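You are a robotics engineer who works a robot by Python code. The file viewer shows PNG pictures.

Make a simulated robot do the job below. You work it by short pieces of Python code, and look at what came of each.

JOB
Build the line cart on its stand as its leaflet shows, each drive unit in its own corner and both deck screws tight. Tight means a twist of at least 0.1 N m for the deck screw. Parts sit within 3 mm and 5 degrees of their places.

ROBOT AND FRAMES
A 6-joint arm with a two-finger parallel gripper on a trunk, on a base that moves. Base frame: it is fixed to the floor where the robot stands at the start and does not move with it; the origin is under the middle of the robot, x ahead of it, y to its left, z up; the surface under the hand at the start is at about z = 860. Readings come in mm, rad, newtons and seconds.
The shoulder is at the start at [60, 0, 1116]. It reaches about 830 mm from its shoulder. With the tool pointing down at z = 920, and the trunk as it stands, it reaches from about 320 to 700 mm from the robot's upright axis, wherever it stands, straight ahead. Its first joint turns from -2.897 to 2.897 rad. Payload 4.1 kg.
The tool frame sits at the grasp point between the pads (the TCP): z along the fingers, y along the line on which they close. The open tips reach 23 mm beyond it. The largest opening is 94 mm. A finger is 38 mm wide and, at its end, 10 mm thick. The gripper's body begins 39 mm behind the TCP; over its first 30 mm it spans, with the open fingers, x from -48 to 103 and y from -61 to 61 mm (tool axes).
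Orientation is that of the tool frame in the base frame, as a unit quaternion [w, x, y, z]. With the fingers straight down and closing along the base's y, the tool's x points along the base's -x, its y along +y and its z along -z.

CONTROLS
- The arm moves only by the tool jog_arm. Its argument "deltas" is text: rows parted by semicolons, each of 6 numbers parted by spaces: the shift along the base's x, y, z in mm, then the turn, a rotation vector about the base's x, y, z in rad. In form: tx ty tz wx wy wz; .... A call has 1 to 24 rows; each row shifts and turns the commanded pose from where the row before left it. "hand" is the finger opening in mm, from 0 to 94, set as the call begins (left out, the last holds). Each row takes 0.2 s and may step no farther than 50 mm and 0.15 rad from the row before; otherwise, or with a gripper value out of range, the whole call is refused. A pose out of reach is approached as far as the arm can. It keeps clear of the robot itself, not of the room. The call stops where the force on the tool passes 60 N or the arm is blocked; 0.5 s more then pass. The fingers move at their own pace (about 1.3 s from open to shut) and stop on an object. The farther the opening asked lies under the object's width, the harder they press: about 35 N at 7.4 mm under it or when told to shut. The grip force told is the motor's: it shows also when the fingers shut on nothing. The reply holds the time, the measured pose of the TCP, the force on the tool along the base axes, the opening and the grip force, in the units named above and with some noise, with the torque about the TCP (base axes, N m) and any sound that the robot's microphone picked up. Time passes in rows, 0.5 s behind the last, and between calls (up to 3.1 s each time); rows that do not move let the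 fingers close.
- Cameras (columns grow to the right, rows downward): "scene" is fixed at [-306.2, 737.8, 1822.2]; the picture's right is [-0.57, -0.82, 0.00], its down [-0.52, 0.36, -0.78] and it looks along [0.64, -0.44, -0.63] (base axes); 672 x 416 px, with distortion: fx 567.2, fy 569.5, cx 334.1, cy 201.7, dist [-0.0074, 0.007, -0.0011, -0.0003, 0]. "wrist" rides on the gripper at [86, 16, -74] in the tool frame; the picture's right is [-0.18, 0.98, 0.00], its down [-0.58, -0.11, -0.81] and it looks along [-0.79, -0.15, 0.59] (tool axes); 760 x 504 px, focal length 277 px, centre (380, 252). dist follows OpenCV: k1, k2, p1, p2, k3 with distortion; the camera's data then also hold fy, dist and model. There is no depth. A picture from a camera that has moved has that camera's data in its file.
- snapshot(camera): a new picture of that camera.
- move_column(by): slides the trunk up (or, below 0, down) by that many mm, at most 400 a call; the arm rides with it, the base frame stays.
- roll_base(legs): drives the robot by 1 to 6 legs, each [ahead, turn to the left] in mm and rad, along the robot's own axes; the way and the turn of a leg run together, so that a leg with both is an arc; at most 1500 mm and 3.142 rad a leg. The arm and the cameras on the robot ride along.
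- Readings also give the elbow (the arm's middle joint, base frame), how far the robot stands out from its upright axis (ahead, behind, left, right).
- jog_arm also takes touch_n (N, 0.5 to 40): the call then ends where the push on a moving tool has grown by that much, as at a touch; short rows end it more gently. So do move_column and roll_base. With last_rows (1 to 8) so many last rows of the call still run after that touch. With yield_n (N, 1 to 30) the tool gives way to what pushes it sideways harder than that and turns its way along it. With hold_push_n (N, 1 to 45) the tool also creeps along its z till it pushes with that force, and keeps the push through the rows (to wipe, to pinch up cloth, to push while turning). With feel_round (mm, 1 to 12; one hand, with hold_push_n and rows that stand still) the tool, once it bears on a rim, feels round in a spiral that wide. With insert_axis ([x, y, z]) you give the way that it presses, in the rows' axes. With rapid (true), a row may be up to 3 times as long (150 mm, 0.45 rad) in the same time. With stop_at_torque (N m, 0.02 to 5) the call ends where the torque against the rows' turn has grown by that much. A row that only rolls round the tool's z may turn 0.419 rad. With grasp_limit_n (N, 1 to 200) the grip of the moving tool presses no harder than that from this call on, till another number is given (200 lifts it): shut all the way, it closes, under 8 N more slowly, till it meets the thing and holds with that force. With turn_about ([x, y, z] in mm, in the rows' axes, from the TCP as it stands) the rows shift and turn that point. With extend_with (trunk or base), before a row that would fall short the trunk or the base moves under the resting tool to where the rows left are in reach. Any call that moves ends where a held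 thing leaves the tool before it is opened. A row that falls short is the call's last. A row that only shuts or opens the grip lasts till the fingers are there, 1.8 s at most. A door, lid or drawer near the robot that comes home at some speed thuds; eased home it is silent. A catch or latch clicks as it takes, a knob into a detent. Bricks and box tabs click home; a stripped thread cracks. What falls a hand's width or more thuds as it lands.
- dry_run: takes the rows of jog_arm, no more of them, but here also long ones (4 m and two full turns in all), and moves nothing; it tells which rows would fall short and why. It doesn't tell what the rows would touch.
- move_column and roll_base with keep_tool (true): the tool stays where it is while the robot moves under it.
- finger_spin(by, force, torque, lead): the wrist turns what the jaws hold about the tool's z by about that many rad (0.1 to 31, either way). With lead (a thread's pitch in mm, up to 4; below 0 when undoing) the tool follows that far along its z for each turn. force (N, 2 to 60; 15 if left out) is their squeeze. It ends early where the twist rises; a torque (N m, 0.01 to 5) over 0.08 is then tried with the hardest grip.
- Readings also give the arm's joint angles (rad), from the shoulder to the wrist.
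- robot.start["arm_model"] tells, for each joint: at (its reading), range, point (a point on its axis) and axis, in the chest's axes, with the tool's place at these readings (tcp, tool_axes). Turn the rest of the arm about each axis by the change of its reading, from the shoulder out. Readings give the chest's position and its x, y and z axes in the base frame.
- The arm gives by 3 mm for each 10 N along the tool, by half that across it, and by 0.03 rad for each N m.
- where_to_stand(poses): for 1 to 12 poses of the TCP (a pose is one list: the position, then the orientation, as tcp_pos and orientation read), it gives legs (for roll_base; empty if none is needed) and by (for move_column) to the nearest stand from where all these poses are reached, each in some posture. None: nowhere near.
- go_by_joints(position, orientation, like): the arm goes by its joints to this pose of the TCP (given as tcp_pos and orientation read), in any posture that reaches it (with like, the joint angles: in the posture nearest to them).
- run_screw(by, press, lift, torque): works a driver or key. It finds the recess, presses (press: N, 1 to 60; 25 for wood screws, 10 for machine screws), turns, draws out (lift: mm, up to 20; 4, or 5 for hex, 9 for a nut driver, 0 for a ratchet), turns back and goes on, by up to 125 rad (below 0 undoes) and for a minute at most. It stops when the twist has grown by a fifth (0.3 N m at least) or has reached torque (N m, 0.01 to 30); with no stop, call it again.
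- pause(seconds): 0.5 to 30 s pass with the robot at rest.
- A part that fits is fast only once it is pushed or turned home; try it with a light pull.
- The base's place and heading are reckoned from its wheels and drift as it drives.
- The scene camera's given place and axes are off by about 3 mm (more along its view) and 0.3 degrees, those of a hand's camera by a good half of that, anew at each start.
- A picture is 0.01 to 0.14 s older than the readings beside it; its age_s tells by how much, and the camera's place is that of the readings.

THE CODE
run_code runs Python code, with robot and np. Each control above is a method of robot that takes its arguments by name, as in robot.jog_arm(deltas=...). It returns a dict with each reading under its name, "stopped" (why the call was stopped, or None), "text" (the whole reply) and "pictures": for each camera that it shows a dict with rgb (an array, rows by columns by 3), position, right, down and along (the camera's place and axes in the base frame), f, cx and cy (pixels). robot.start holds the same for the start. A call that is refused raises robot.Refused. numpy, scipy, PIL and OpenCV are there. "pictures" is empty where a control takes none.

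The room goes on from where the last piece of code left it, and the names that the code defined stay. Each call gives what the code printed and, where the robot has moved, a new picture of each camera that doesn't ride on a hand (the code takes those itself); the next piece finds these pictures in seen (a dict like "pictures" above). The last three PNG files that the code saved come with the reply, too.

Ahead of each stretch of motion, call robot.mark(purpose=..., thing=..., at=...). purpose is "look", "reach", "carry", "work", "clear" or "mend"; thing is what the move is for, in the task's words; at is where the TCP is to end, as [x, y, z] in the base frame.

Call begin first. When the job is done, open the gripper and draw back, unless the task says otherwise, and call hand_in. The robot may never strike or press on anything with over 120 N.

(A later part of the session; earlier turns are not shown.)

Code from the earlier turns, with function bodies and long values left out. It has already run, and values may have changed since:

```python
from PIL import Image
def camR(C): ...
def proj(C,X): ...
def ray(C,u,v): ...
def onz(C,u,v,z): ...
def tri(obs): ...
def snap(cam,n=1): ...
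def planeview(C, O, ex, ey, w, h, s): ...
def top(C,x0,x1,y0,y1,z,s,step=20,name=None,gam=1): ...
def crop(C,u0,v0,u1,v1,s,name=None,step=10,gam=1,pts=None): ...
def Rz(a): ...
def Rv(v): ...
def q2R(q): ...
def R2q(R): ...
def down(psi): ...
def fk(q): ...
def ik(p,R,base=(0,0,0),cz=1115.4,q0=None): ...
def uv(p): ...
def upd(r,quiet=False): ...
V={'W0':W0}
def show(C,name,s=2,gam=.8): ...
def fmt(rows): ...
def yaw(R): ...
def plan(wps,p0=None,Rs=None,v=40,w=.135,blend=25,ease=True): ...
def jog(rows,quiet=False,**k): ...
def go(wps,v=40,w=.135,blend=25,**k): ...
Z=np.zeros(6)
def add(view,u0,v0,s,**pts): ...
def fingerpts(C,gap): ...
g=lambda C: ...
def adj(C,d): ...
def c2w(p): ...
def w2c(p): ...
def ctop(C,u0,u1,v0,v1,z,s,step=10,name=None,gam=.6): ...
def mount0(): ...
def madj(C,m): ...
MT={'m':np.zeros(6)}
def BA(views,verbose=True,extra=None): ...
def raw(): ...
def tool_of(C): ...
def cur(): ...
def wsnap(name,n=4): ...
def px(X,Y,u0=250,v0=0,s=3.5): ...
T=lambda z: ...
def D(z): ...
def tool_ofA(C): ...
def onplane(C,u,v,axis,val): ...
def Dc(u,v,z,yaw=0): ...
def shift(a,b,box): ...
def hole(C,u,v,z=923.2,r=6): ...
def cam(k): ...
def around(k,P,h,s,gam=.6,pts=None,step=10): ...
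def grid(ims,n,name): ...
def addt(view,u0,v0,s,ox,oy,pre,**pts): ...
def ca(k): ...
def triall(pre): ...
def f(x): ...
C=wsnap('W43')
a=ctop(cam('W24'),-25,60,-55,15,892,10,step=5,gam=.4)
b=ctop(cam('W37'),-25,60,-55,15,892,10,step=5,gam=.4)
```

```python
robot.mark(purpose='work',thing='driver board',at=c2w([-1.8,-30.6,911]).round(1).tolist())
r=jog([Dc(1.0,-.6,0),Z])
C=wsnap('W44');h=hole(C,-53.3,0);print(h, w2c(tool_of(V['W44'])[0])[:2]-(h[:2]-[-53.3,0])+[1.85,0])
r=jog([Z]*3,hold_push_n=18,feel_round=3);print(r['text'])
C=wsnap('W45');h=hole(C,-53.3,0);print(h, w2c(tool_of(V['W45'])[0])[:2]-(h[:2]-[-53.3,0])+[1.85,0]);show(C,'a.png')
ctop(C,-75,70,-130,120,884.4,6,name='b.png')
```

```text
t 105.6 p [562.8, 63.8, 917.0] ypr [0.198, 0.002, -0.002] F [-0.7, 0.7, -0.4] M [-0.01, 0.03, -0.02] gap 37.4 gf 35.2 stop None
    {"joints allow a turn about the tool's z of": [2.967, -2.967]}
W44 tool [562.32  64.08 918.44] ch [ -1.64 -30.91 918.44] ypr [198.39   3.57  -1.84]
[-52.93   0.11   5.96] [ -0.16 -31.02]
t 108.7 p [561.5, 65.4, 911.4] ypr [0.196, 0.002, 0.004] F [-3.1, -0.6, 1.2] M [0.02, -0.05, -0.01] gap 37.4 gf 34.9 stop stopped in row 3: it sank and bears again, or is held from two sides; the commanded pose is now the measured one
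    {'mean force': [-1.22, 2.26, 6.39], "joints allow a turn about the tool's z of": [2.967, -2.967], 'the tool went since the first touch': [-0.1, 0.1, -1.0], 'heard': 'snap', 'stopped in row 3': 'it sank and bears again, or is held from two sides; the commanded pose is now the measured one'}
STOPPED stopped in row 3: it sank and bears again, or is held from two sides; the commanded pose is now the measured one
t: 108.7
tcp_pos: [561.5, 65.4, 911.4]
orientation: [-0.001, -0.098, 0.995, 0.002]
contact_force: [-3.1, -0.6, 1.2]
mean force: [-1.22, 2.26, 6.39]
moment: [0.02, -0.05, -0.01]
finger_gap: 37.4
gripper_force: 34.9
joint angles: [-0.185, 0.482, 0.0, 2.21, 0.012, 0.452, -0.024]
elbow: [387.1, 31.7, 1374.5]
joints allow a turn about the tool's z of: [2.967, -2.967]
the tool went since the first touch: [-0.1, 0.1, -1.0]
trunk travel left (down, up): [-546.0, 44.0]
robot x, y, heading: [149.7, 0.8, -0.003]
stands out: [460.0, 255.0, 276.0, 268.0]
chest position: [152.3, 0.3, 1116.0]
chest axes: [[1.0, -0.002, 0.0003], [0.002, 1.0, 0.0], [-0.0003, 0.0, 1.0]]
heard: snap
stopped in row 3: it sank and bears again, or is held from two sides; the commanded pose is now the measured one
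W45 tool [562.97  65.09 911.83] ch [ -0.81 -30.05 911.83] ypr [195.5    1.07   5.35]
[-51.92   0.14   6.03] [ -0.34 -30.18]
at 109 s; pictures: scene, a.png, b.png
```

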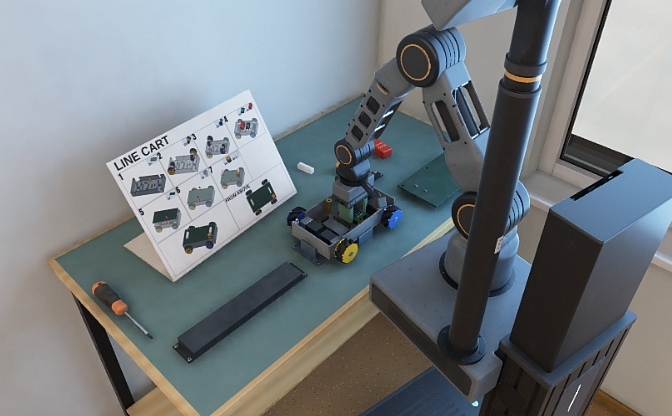

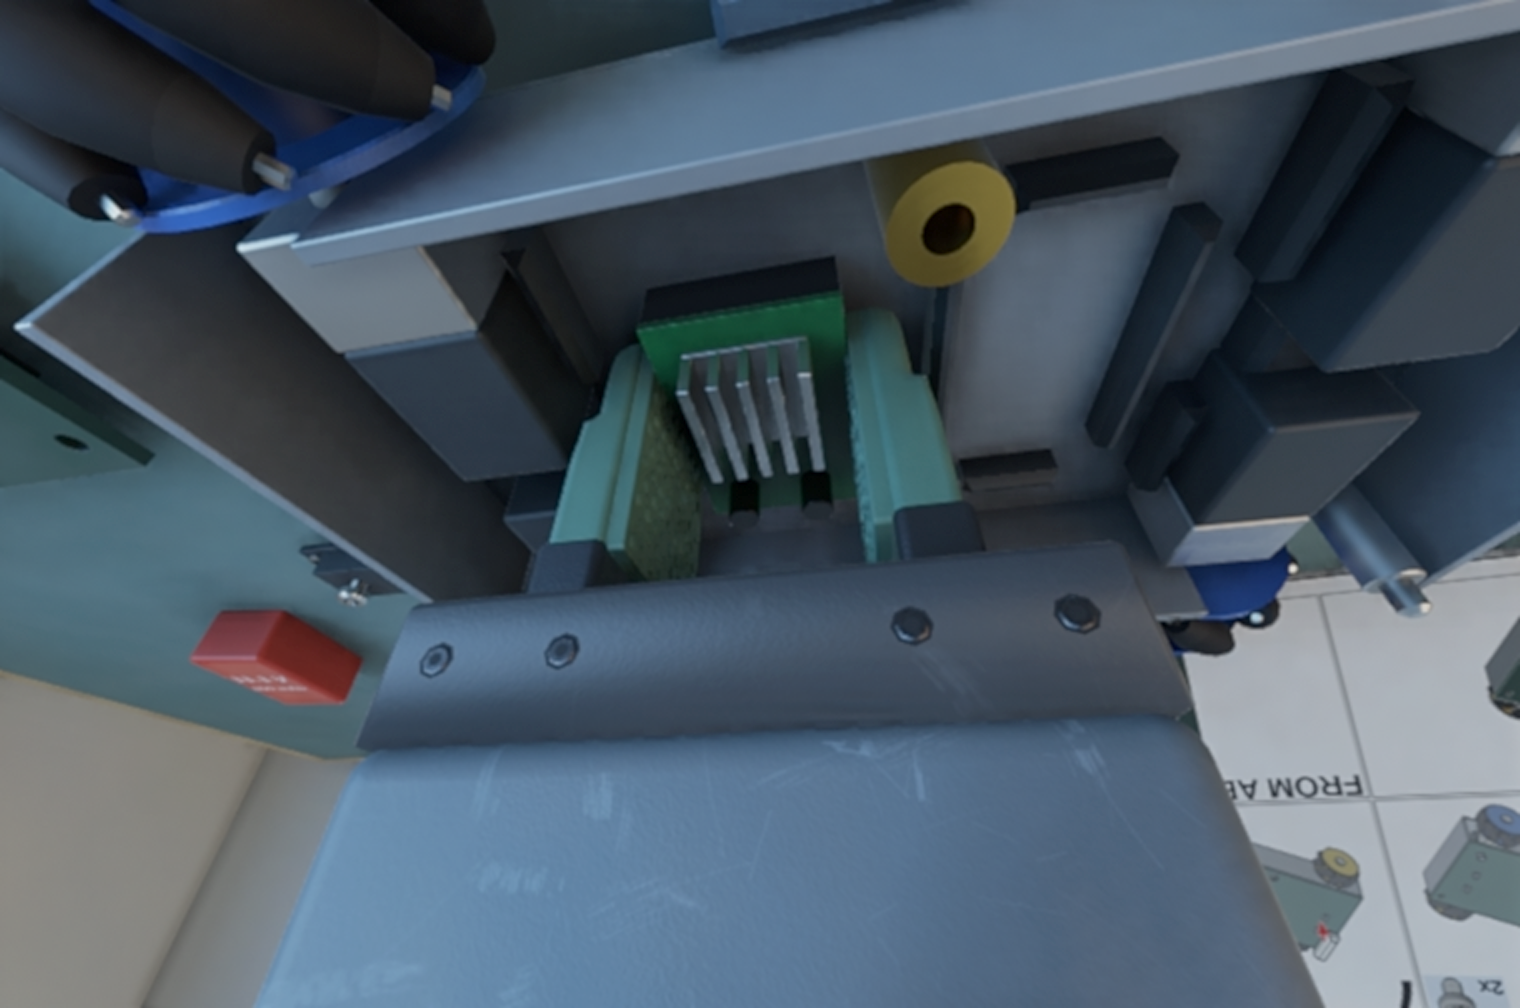

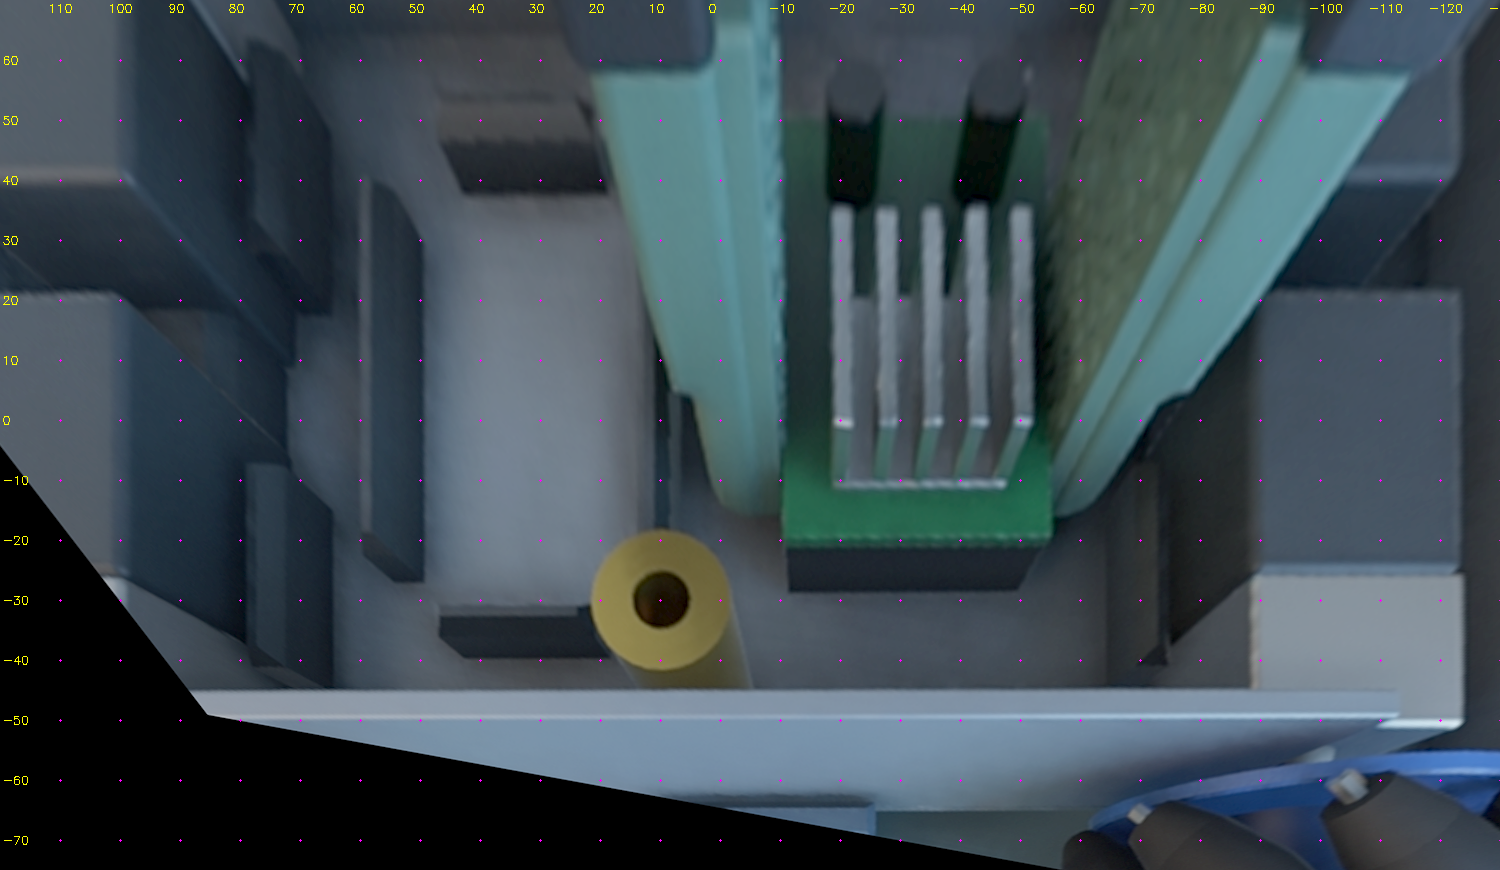

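```python
r=jog([D(1),D(1.2),Z,Z,Z]);wsnap('W46',2)
print(shift('W45','W46',(440,70,520,150)))
```

```text
t 109.8 p [561.5, 65.4, 911.4] ypr [0.196, 0.002, 0.004] F [-2.1, 1.1, -3.8] M [0.02, -0.03, -0.01] gap 37.4 gf 34.5 stop None
    {'mean force': [-2.23, 1.32, -2.89], "joints allow a turn about the tool's z of": [2.967, -2.967]}
W46 tool [562.95  65.13 911.74] ch [ -0.82 -30.   911.74] ypr [195.63   0.81   5.59]
[0.11 0.02]
at 110 s; pictures: scene
```

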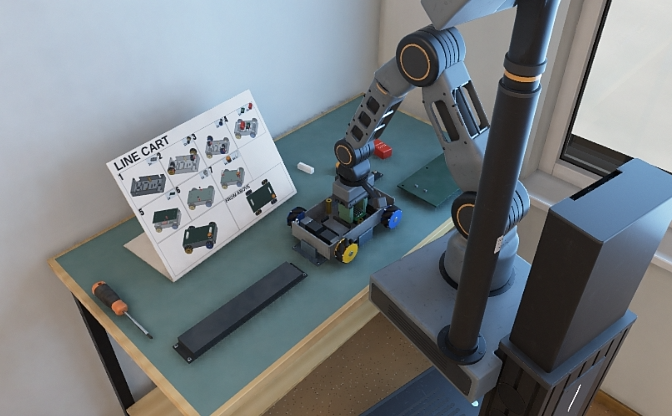

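```python
robot.mark(purpose='clear',thing='driver board',at=c2w([-1,-30,962]).round(1).tolist())
jog([D(-1.2),Z],hand=44)
robot.mark(purpose='reach',thing='battery',at=[771,-189.5,896])
p,R=cur()
rows=plan([(p+[0,0,56],None),([768,-186,960],down(.025)),([771,-189.5,932],None)],v=34,blend=12)
jog(rows[:2],quiet=True);jog(rows[2:]+[Z],hand=54)
C=wsnap('W47');show(C,'a.png')
top(C,660,830,-290,-50,887.5,6,10,'c.png',gam=.6)
```

```text
t 110.6 p [563.8, 65.0, 912.2] ypr [0.196, -0.001, 0.006] F [0.2, 0.6, 0.2] M [0.02, -0.02, -0.02] gap 44.6 gf 0.0 stop None
    {"joints allow a turn about the tool's z of": [2.967, -2.967]}
t 114.2 p [771.6, -189.9, 930.3] ypr [0.03, -0.002, 0.002] F [0.2, -0.9, 0.5] M [0.0, 0.0, 0.01] gap 54.2 gf 0.1 stop None
    {"joints allow a turn about the tool's z of": [3.316, -2.618]}
W47 tool [ 771.03 -188.63  931.6 ] ch [ 155.01 -318.81  931.6 ] ypr [30.51 -1.8   2.09]
at 114 s; pictures: scene, a.png, c.png
```

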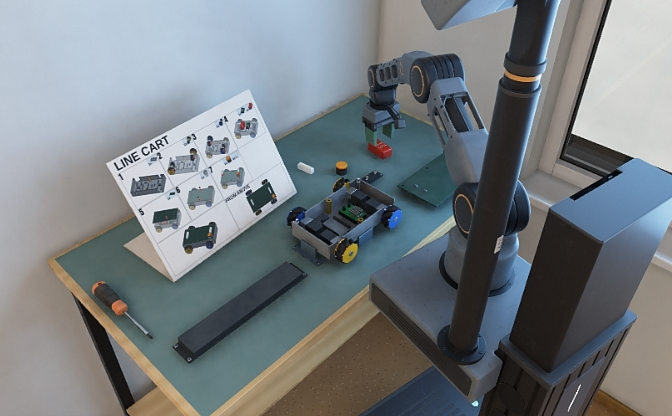

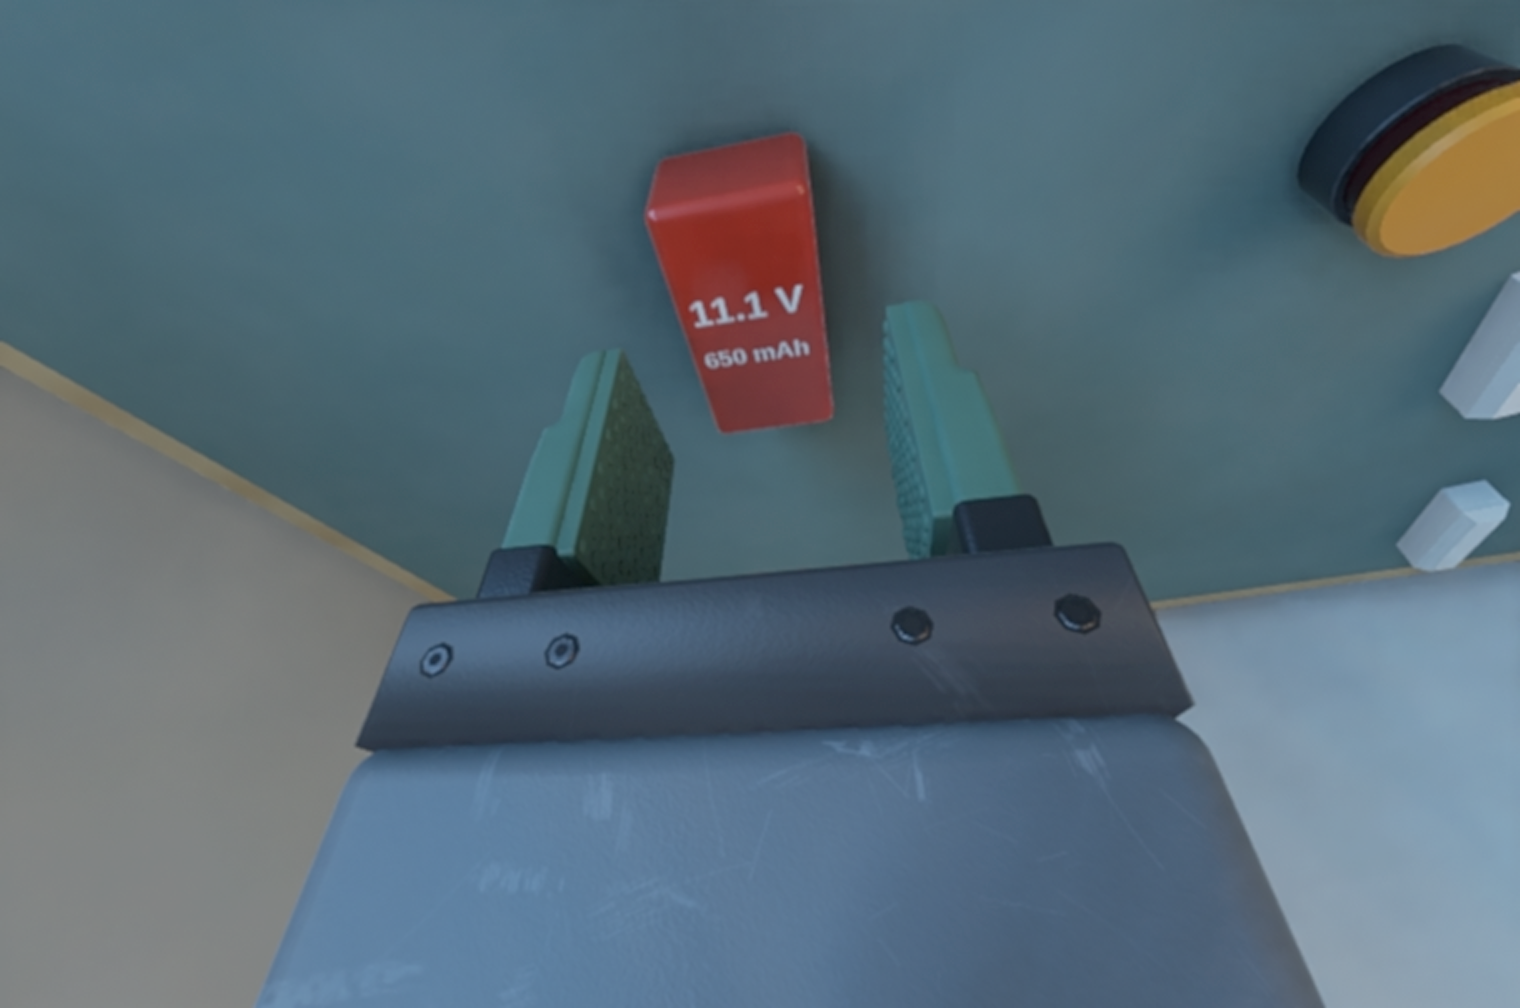

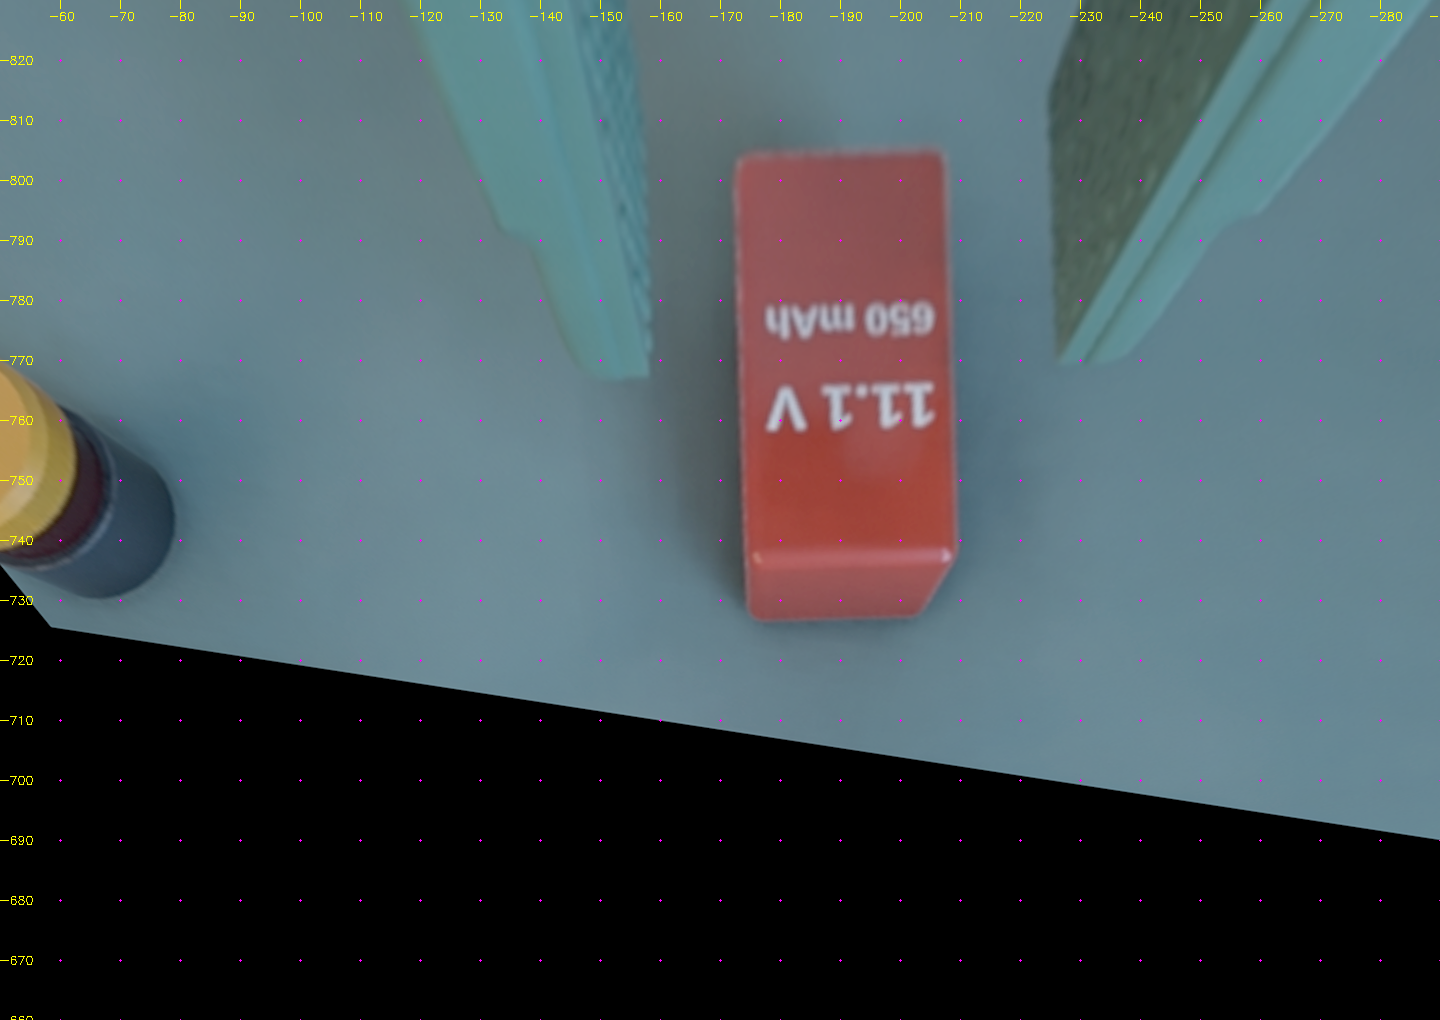

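```python
go([([770.8,-190.6,897],down(.028))],v=16)
jog([Z],hand=0)
C=wsnap('W48');top(C,700,830,-250,-130,887.5,6,10,'c.png',gam=.6)
robot.mark(purpose='carry',thing='battery',at=c2w([0,30.4,920]).round(1).tolist())
p,R=cur()
jog(plan([(p+[-8,8,60],None),(c2w([100,-160,984]),down(.11)),(c2w([0,30.4,980]),down(.196)),(c2w([0,30.4,955]),None)],v=34,blend=14)+[Z])
C=wsnap('W49');show(C,'a.png');print(hole(C,53.3,0),hole(C,-53.3,0))
ctop(C,-75,70,-130,120,884.4,6,name='b.png')
```

```text
t 115.5 p [771.0, -188.1, 897.6] ypr [0.022, -0.002, -0.0] F [0.0, -0.2, 0.4] M [0.01, 0.0, -0.03] gap 54.2 gf 0.0 stop None
    {"joints allow a turn about the tool's z of": [3.316, -2.618]}
t 116.4 p [770.8, -188.6, 897.1] ypr [0.022, -0.002, -0.002] F [0.0, 0.0, -0.3] M [-0.03, 0.02, 0.03] gap 35.1 gf 35.6 stop None
    {'mean force': [-0.09, -0.07, 0.06], "joints allow a turn about the tool's z of": [3.316, -2.618]}
W48 tool [ 772.3  -190.73  896.68] ch [ 155.86 -321.11  896.68] ypr [21.93  1.99 -4.35]
t 120.1 p [551.7, 125.1, 956.0] ypr [0.198, 0.004, 0.0] F [0.4, 0.6, -1.1] M [-0.02, -0.04, 0.0] gap 35.1 gf 34.4 stop None
    {"joints allow a turn about the tool's z of": [2.793, -3.142]}
W49 tool [550.46 126.05 955.68] ch [ -1.45  32.17 955.68] ypr [199.28   5.34   2.31]
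[52.95  3.84  2.23] [-53.27   1.97   5.69]
at 120 s; pictures: scene, c.png, a.png, b.png
```

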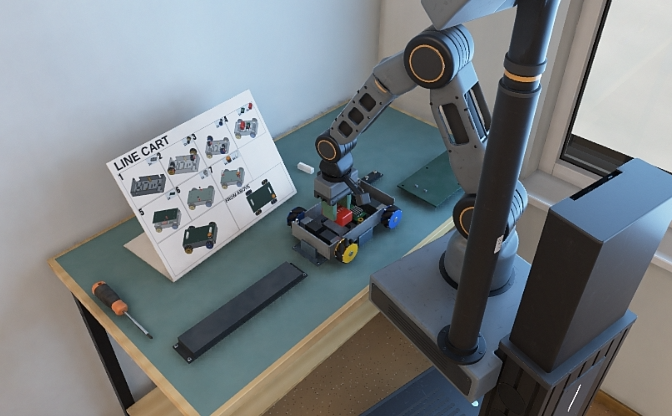

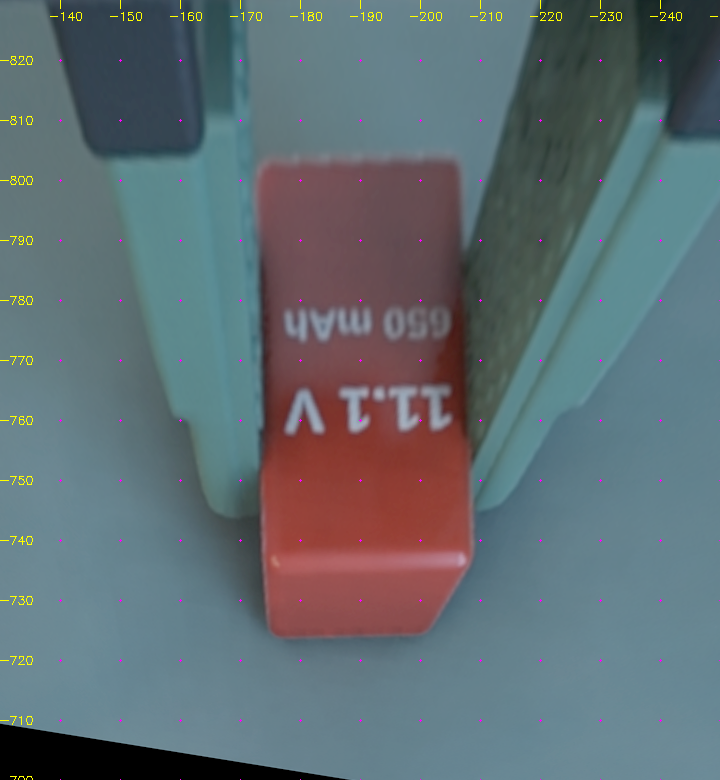

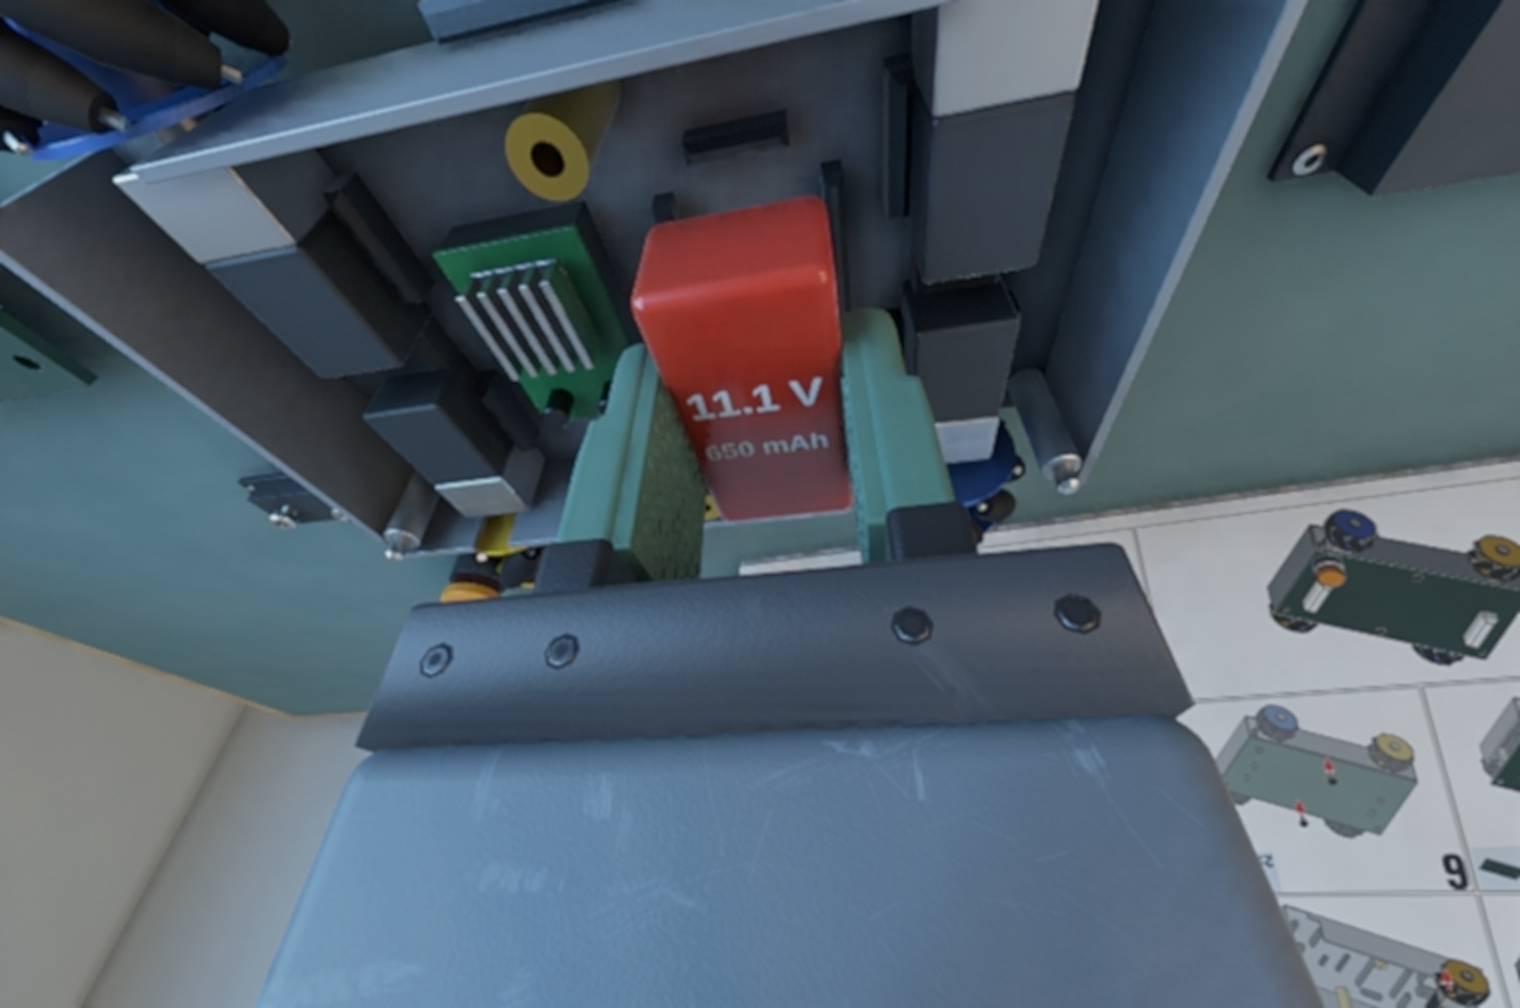

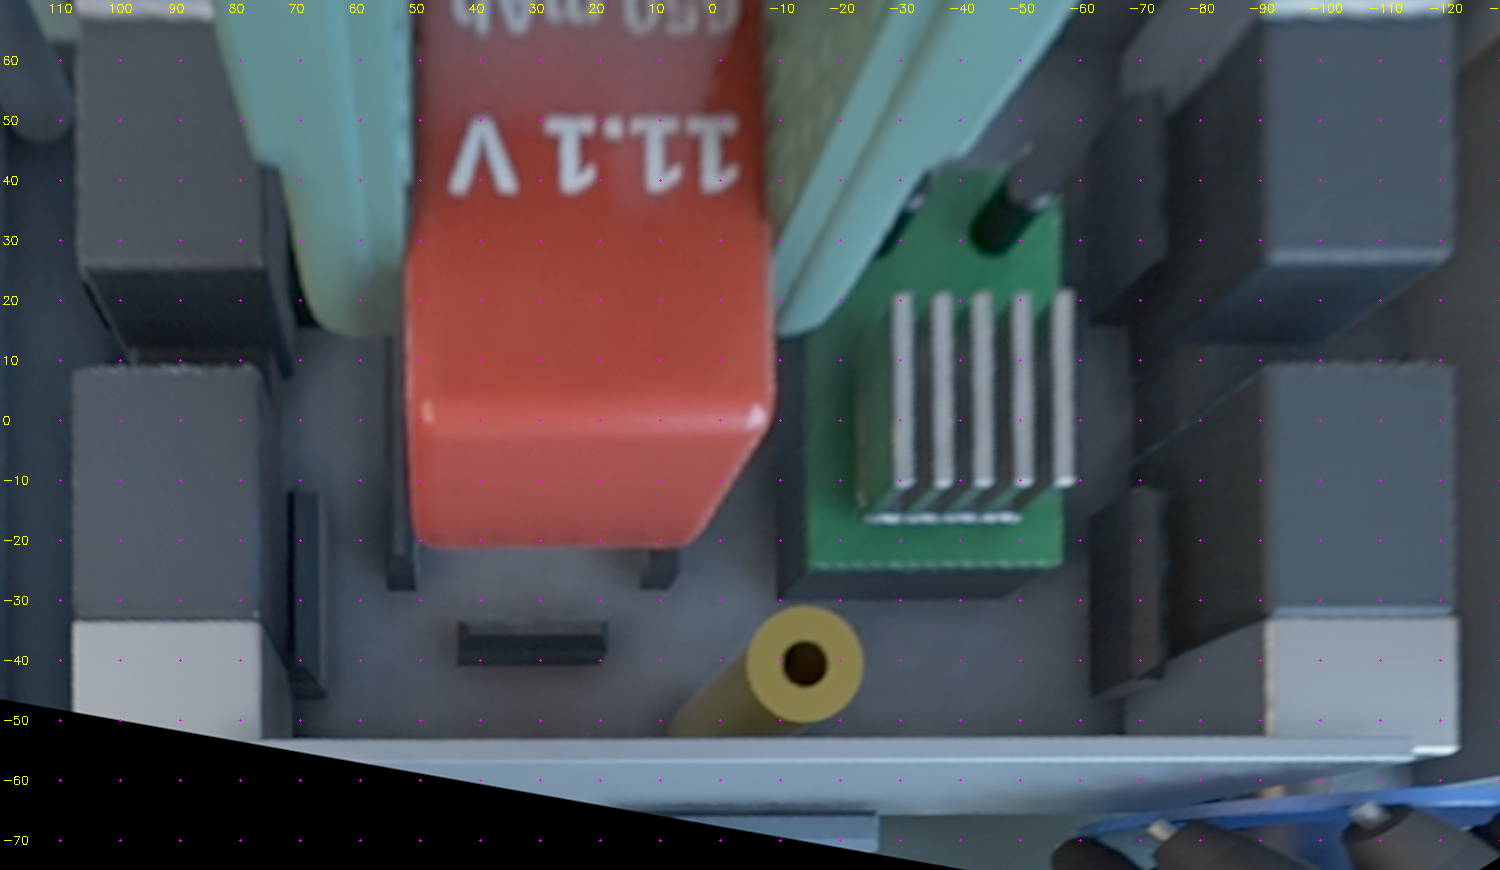

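```python
jog([Dc(.9,0,-11,-.002),Dc(.8,-.1,-11),Z])
C=wsnap('W50');print(hole(C,-53.3,0))
ctop(C,-75,70,-130,120,884.4,6,name='b.png')
```

```text
t 120.8 p [554.1, 124.8, 932.9] ypr [0.198, 0.004, 0.0] F [0.4, 0.8, -0.5] M [0.0, 0.0, -0.02] gap 35.1 gf 34.4 stop None
    {"joints allow a turn about the tool's z of": [2.793, -3.142]}
W50 tool [553.59 124.29 933.2 ] ch [  1.29  29.86 933.2 ] ypr [198.93   5.1    1.81]
[-53.15   0.05   5.73]
at 121 s; pictures: scene, b.png
```

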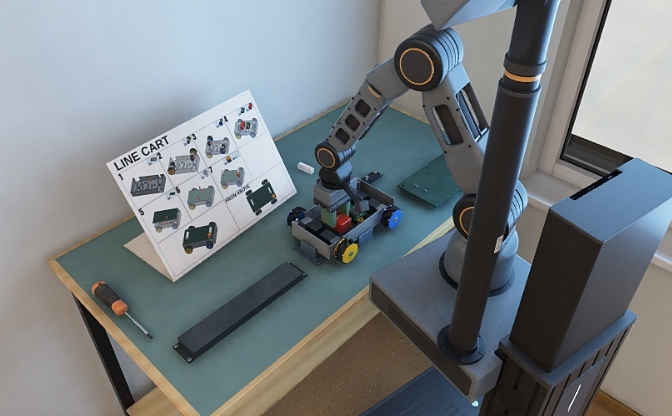

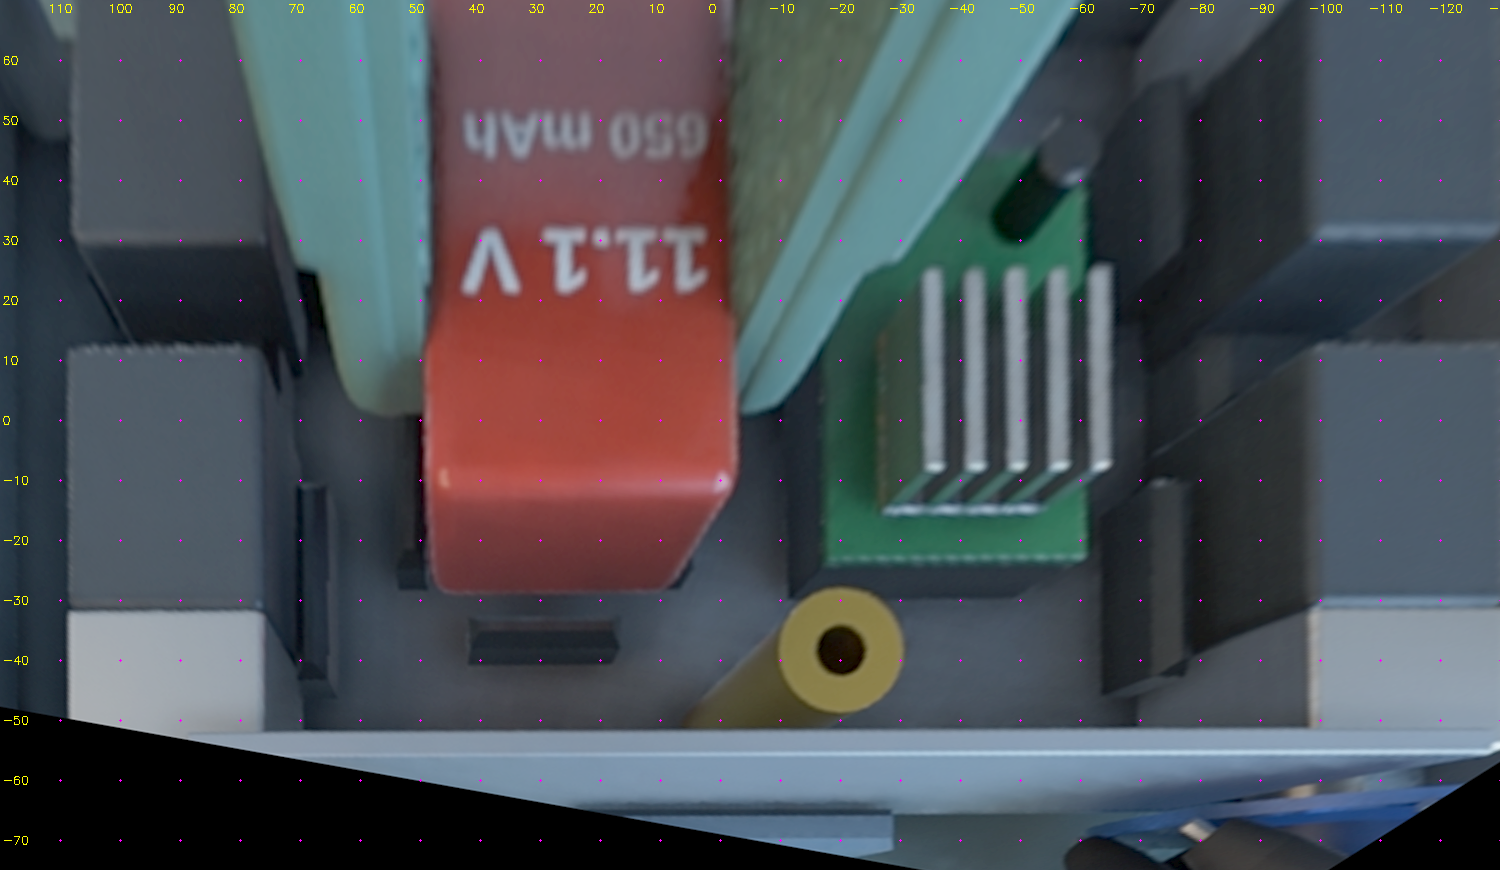

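```python
r=jog([Dc(0,.2,-3)]+[D(-2.5)]*5,touch_n=8)
C=wsnap('W51')
if tool_of(V['W51'])[0][2]<923:
    robot.mark(purpose='work',thing='battery',at=c2w([1,30.2,920]).round(1).tolist())
    jog([D(-3),D(-3),D(-1.5),Z,Z]);wsnap('W52',2)
    jog([D(3.5),D(3.5),Z,Z]);C=wsnap('W53')
show(C,'a.png')
```

```text
t 122.7 p [552.9, 124.6, 922.1] ypr [0.196, 0.0, 0.0] F [0.2, -0.7, 1.0] M [0.0, -0.01, -0.01] gap 35.1 gf 34.9 stop stopped in row 6: the force on the tool changed by as much as was asked; the commanded pose now lies on the row's line, as far along as the tool got
    {"joints allow a turn about the tool's z of": [2.793, -3.142], 'stopped in row 6': "the force on the tool changed by as much as was asked; the commanded pose now lies on the row's line, as far along as the tool got"}
STOPPED stopped in row 6: the force on the tool changed by as much as was asked; the commanded pose now lies on the row's line, as far along as the tool got
W51 tool [551.2  125.49 921.45] ch [ -0.84  31.48 921.45] ypr [198.42   1.12  -3.71]
t 123.7 p [552.9, 124.6, 922.0] ypr [0.196, 0.0, 0.0] F [-1.9, -0.2, 19.7] M [-0.05, 0.14, -0.02] gap 35.1 gf 35.1 stop None
    {'mean force': [-1.38, -0.58, 20.19], "joints allow a turn about the tool's z of": [2.793, -3.142]}
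W52 tool [551.24 125.49 921.47] ch [ -0.8   31.48 921.47] ypr [198.55   0.97  -3.56]
t 125.0 p [552.8, 125.9, 922.6] ypr [0.196, 0.006, 0.001] F [1.4, -2.0, -0.4] M [-0.03, -0.03, -0.06] gap 35.1 gf 34.8 stop None
    {'mean force': [0.98, -1.43, -1.48], "joints allow a turn about the tool's z of": [2.793, -3.142]}
W53 tool [553.13 125.67 923.38] ch [  1.1   31.3  923.38] ypr [195.02   5.73  -0.01]
at 125 s; pictures: scene, a.png
```

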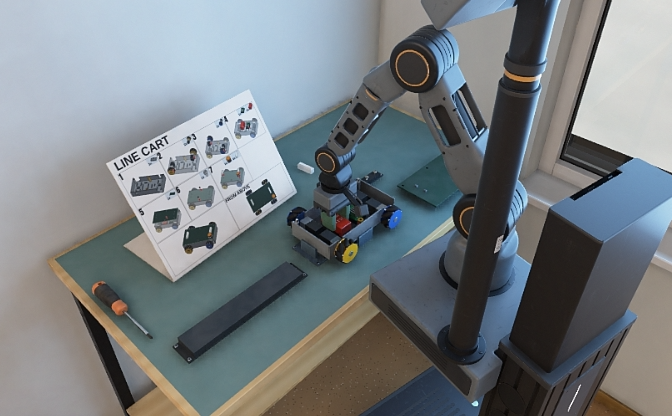

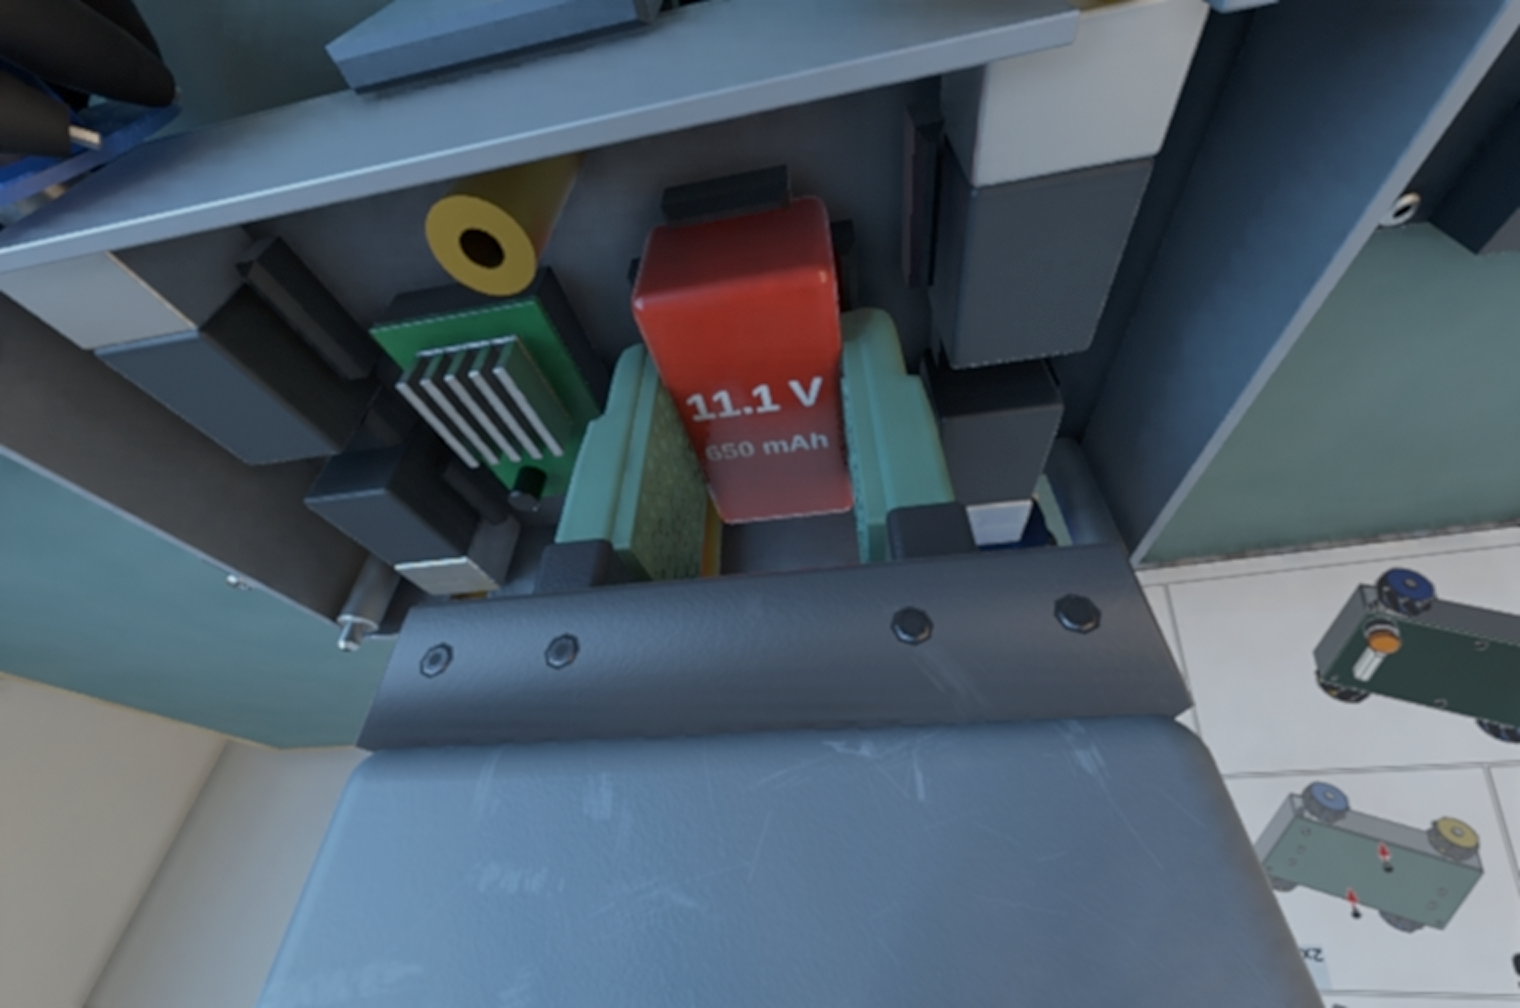

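```python
robot.mark(purpose='clear',thing='battery',at=c2w([1,30.5,1010]).round(1).tolist())
jog([Dc(0,-.4,-1),Z],hand=42)
MC=madj(mount0(),MT['m'])
def onx(C,u,v,x):
    o,d=ray(C,u,v);return o+d*(x-o[0])/d[0]
for n,(a,b) in dict(tipin=(731,838),tipout=(895,850),stepin=(945,1024),stepout=(989,1028),baseout=(1113,1402),carrier=(1147,1415)).items():
    print(n,onx(MC,*px(a-600,b-750,410,140,6),18.3)-[0,22.65,0])
for n,(a,b) in dict(railL=(413,605),railR=(1121,543),railL2=(356,745),railR2=(1193,707)).items():
    print(n,onz(MC,a/2-.5,b/2-.5,-39),onx(MC,a/2-.5,b/2-.5,35))
crop(V['W1'],165,0,475,180,5,'a.png',gam=.6)
crop(V['W2'],0,0,300,210,5,'b.png',gam=.6)
crop(V['W31'],0,110,220,270,7,'c.png',gam=.6)
```

```text
t 126.0 p [552.8, 123.7, 922.0] ypr [0.194, 0.004, -0.002] F [-0.5, -0.2, 0.3] M [0.01, 0.0, -0.01] gap 42.4 gf 0.0 stop None
    {"joints allow a turn about the tool's z of": [2.793, -3.142]}
tipin [18.3   0.72 22.71]
tipout [18.3  10.77 18.76]
stepin [18.3  10.85  1.81]
stepout [18.3  13.18  0.96]
baseout [ 18.3   13.67 -26.29]
carrier [ 18.3   15.   -27.24]
railL [ 24.37 -47.59 -39.  ] [ 35.   -36.99 -45.03]
railR [ 24.17  47.41 -39.  ] [ 35.    41.88 -45.12]
railL2 [ -47.71 -119.39  -39.  ] [ 35.   -36.97 -60.88]
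railR2 [-49.28  84.47 -39.  ] [ 35.    41.71 -61.03]
at 126 s; pictures: scene, a.png, b.png, c.png
```

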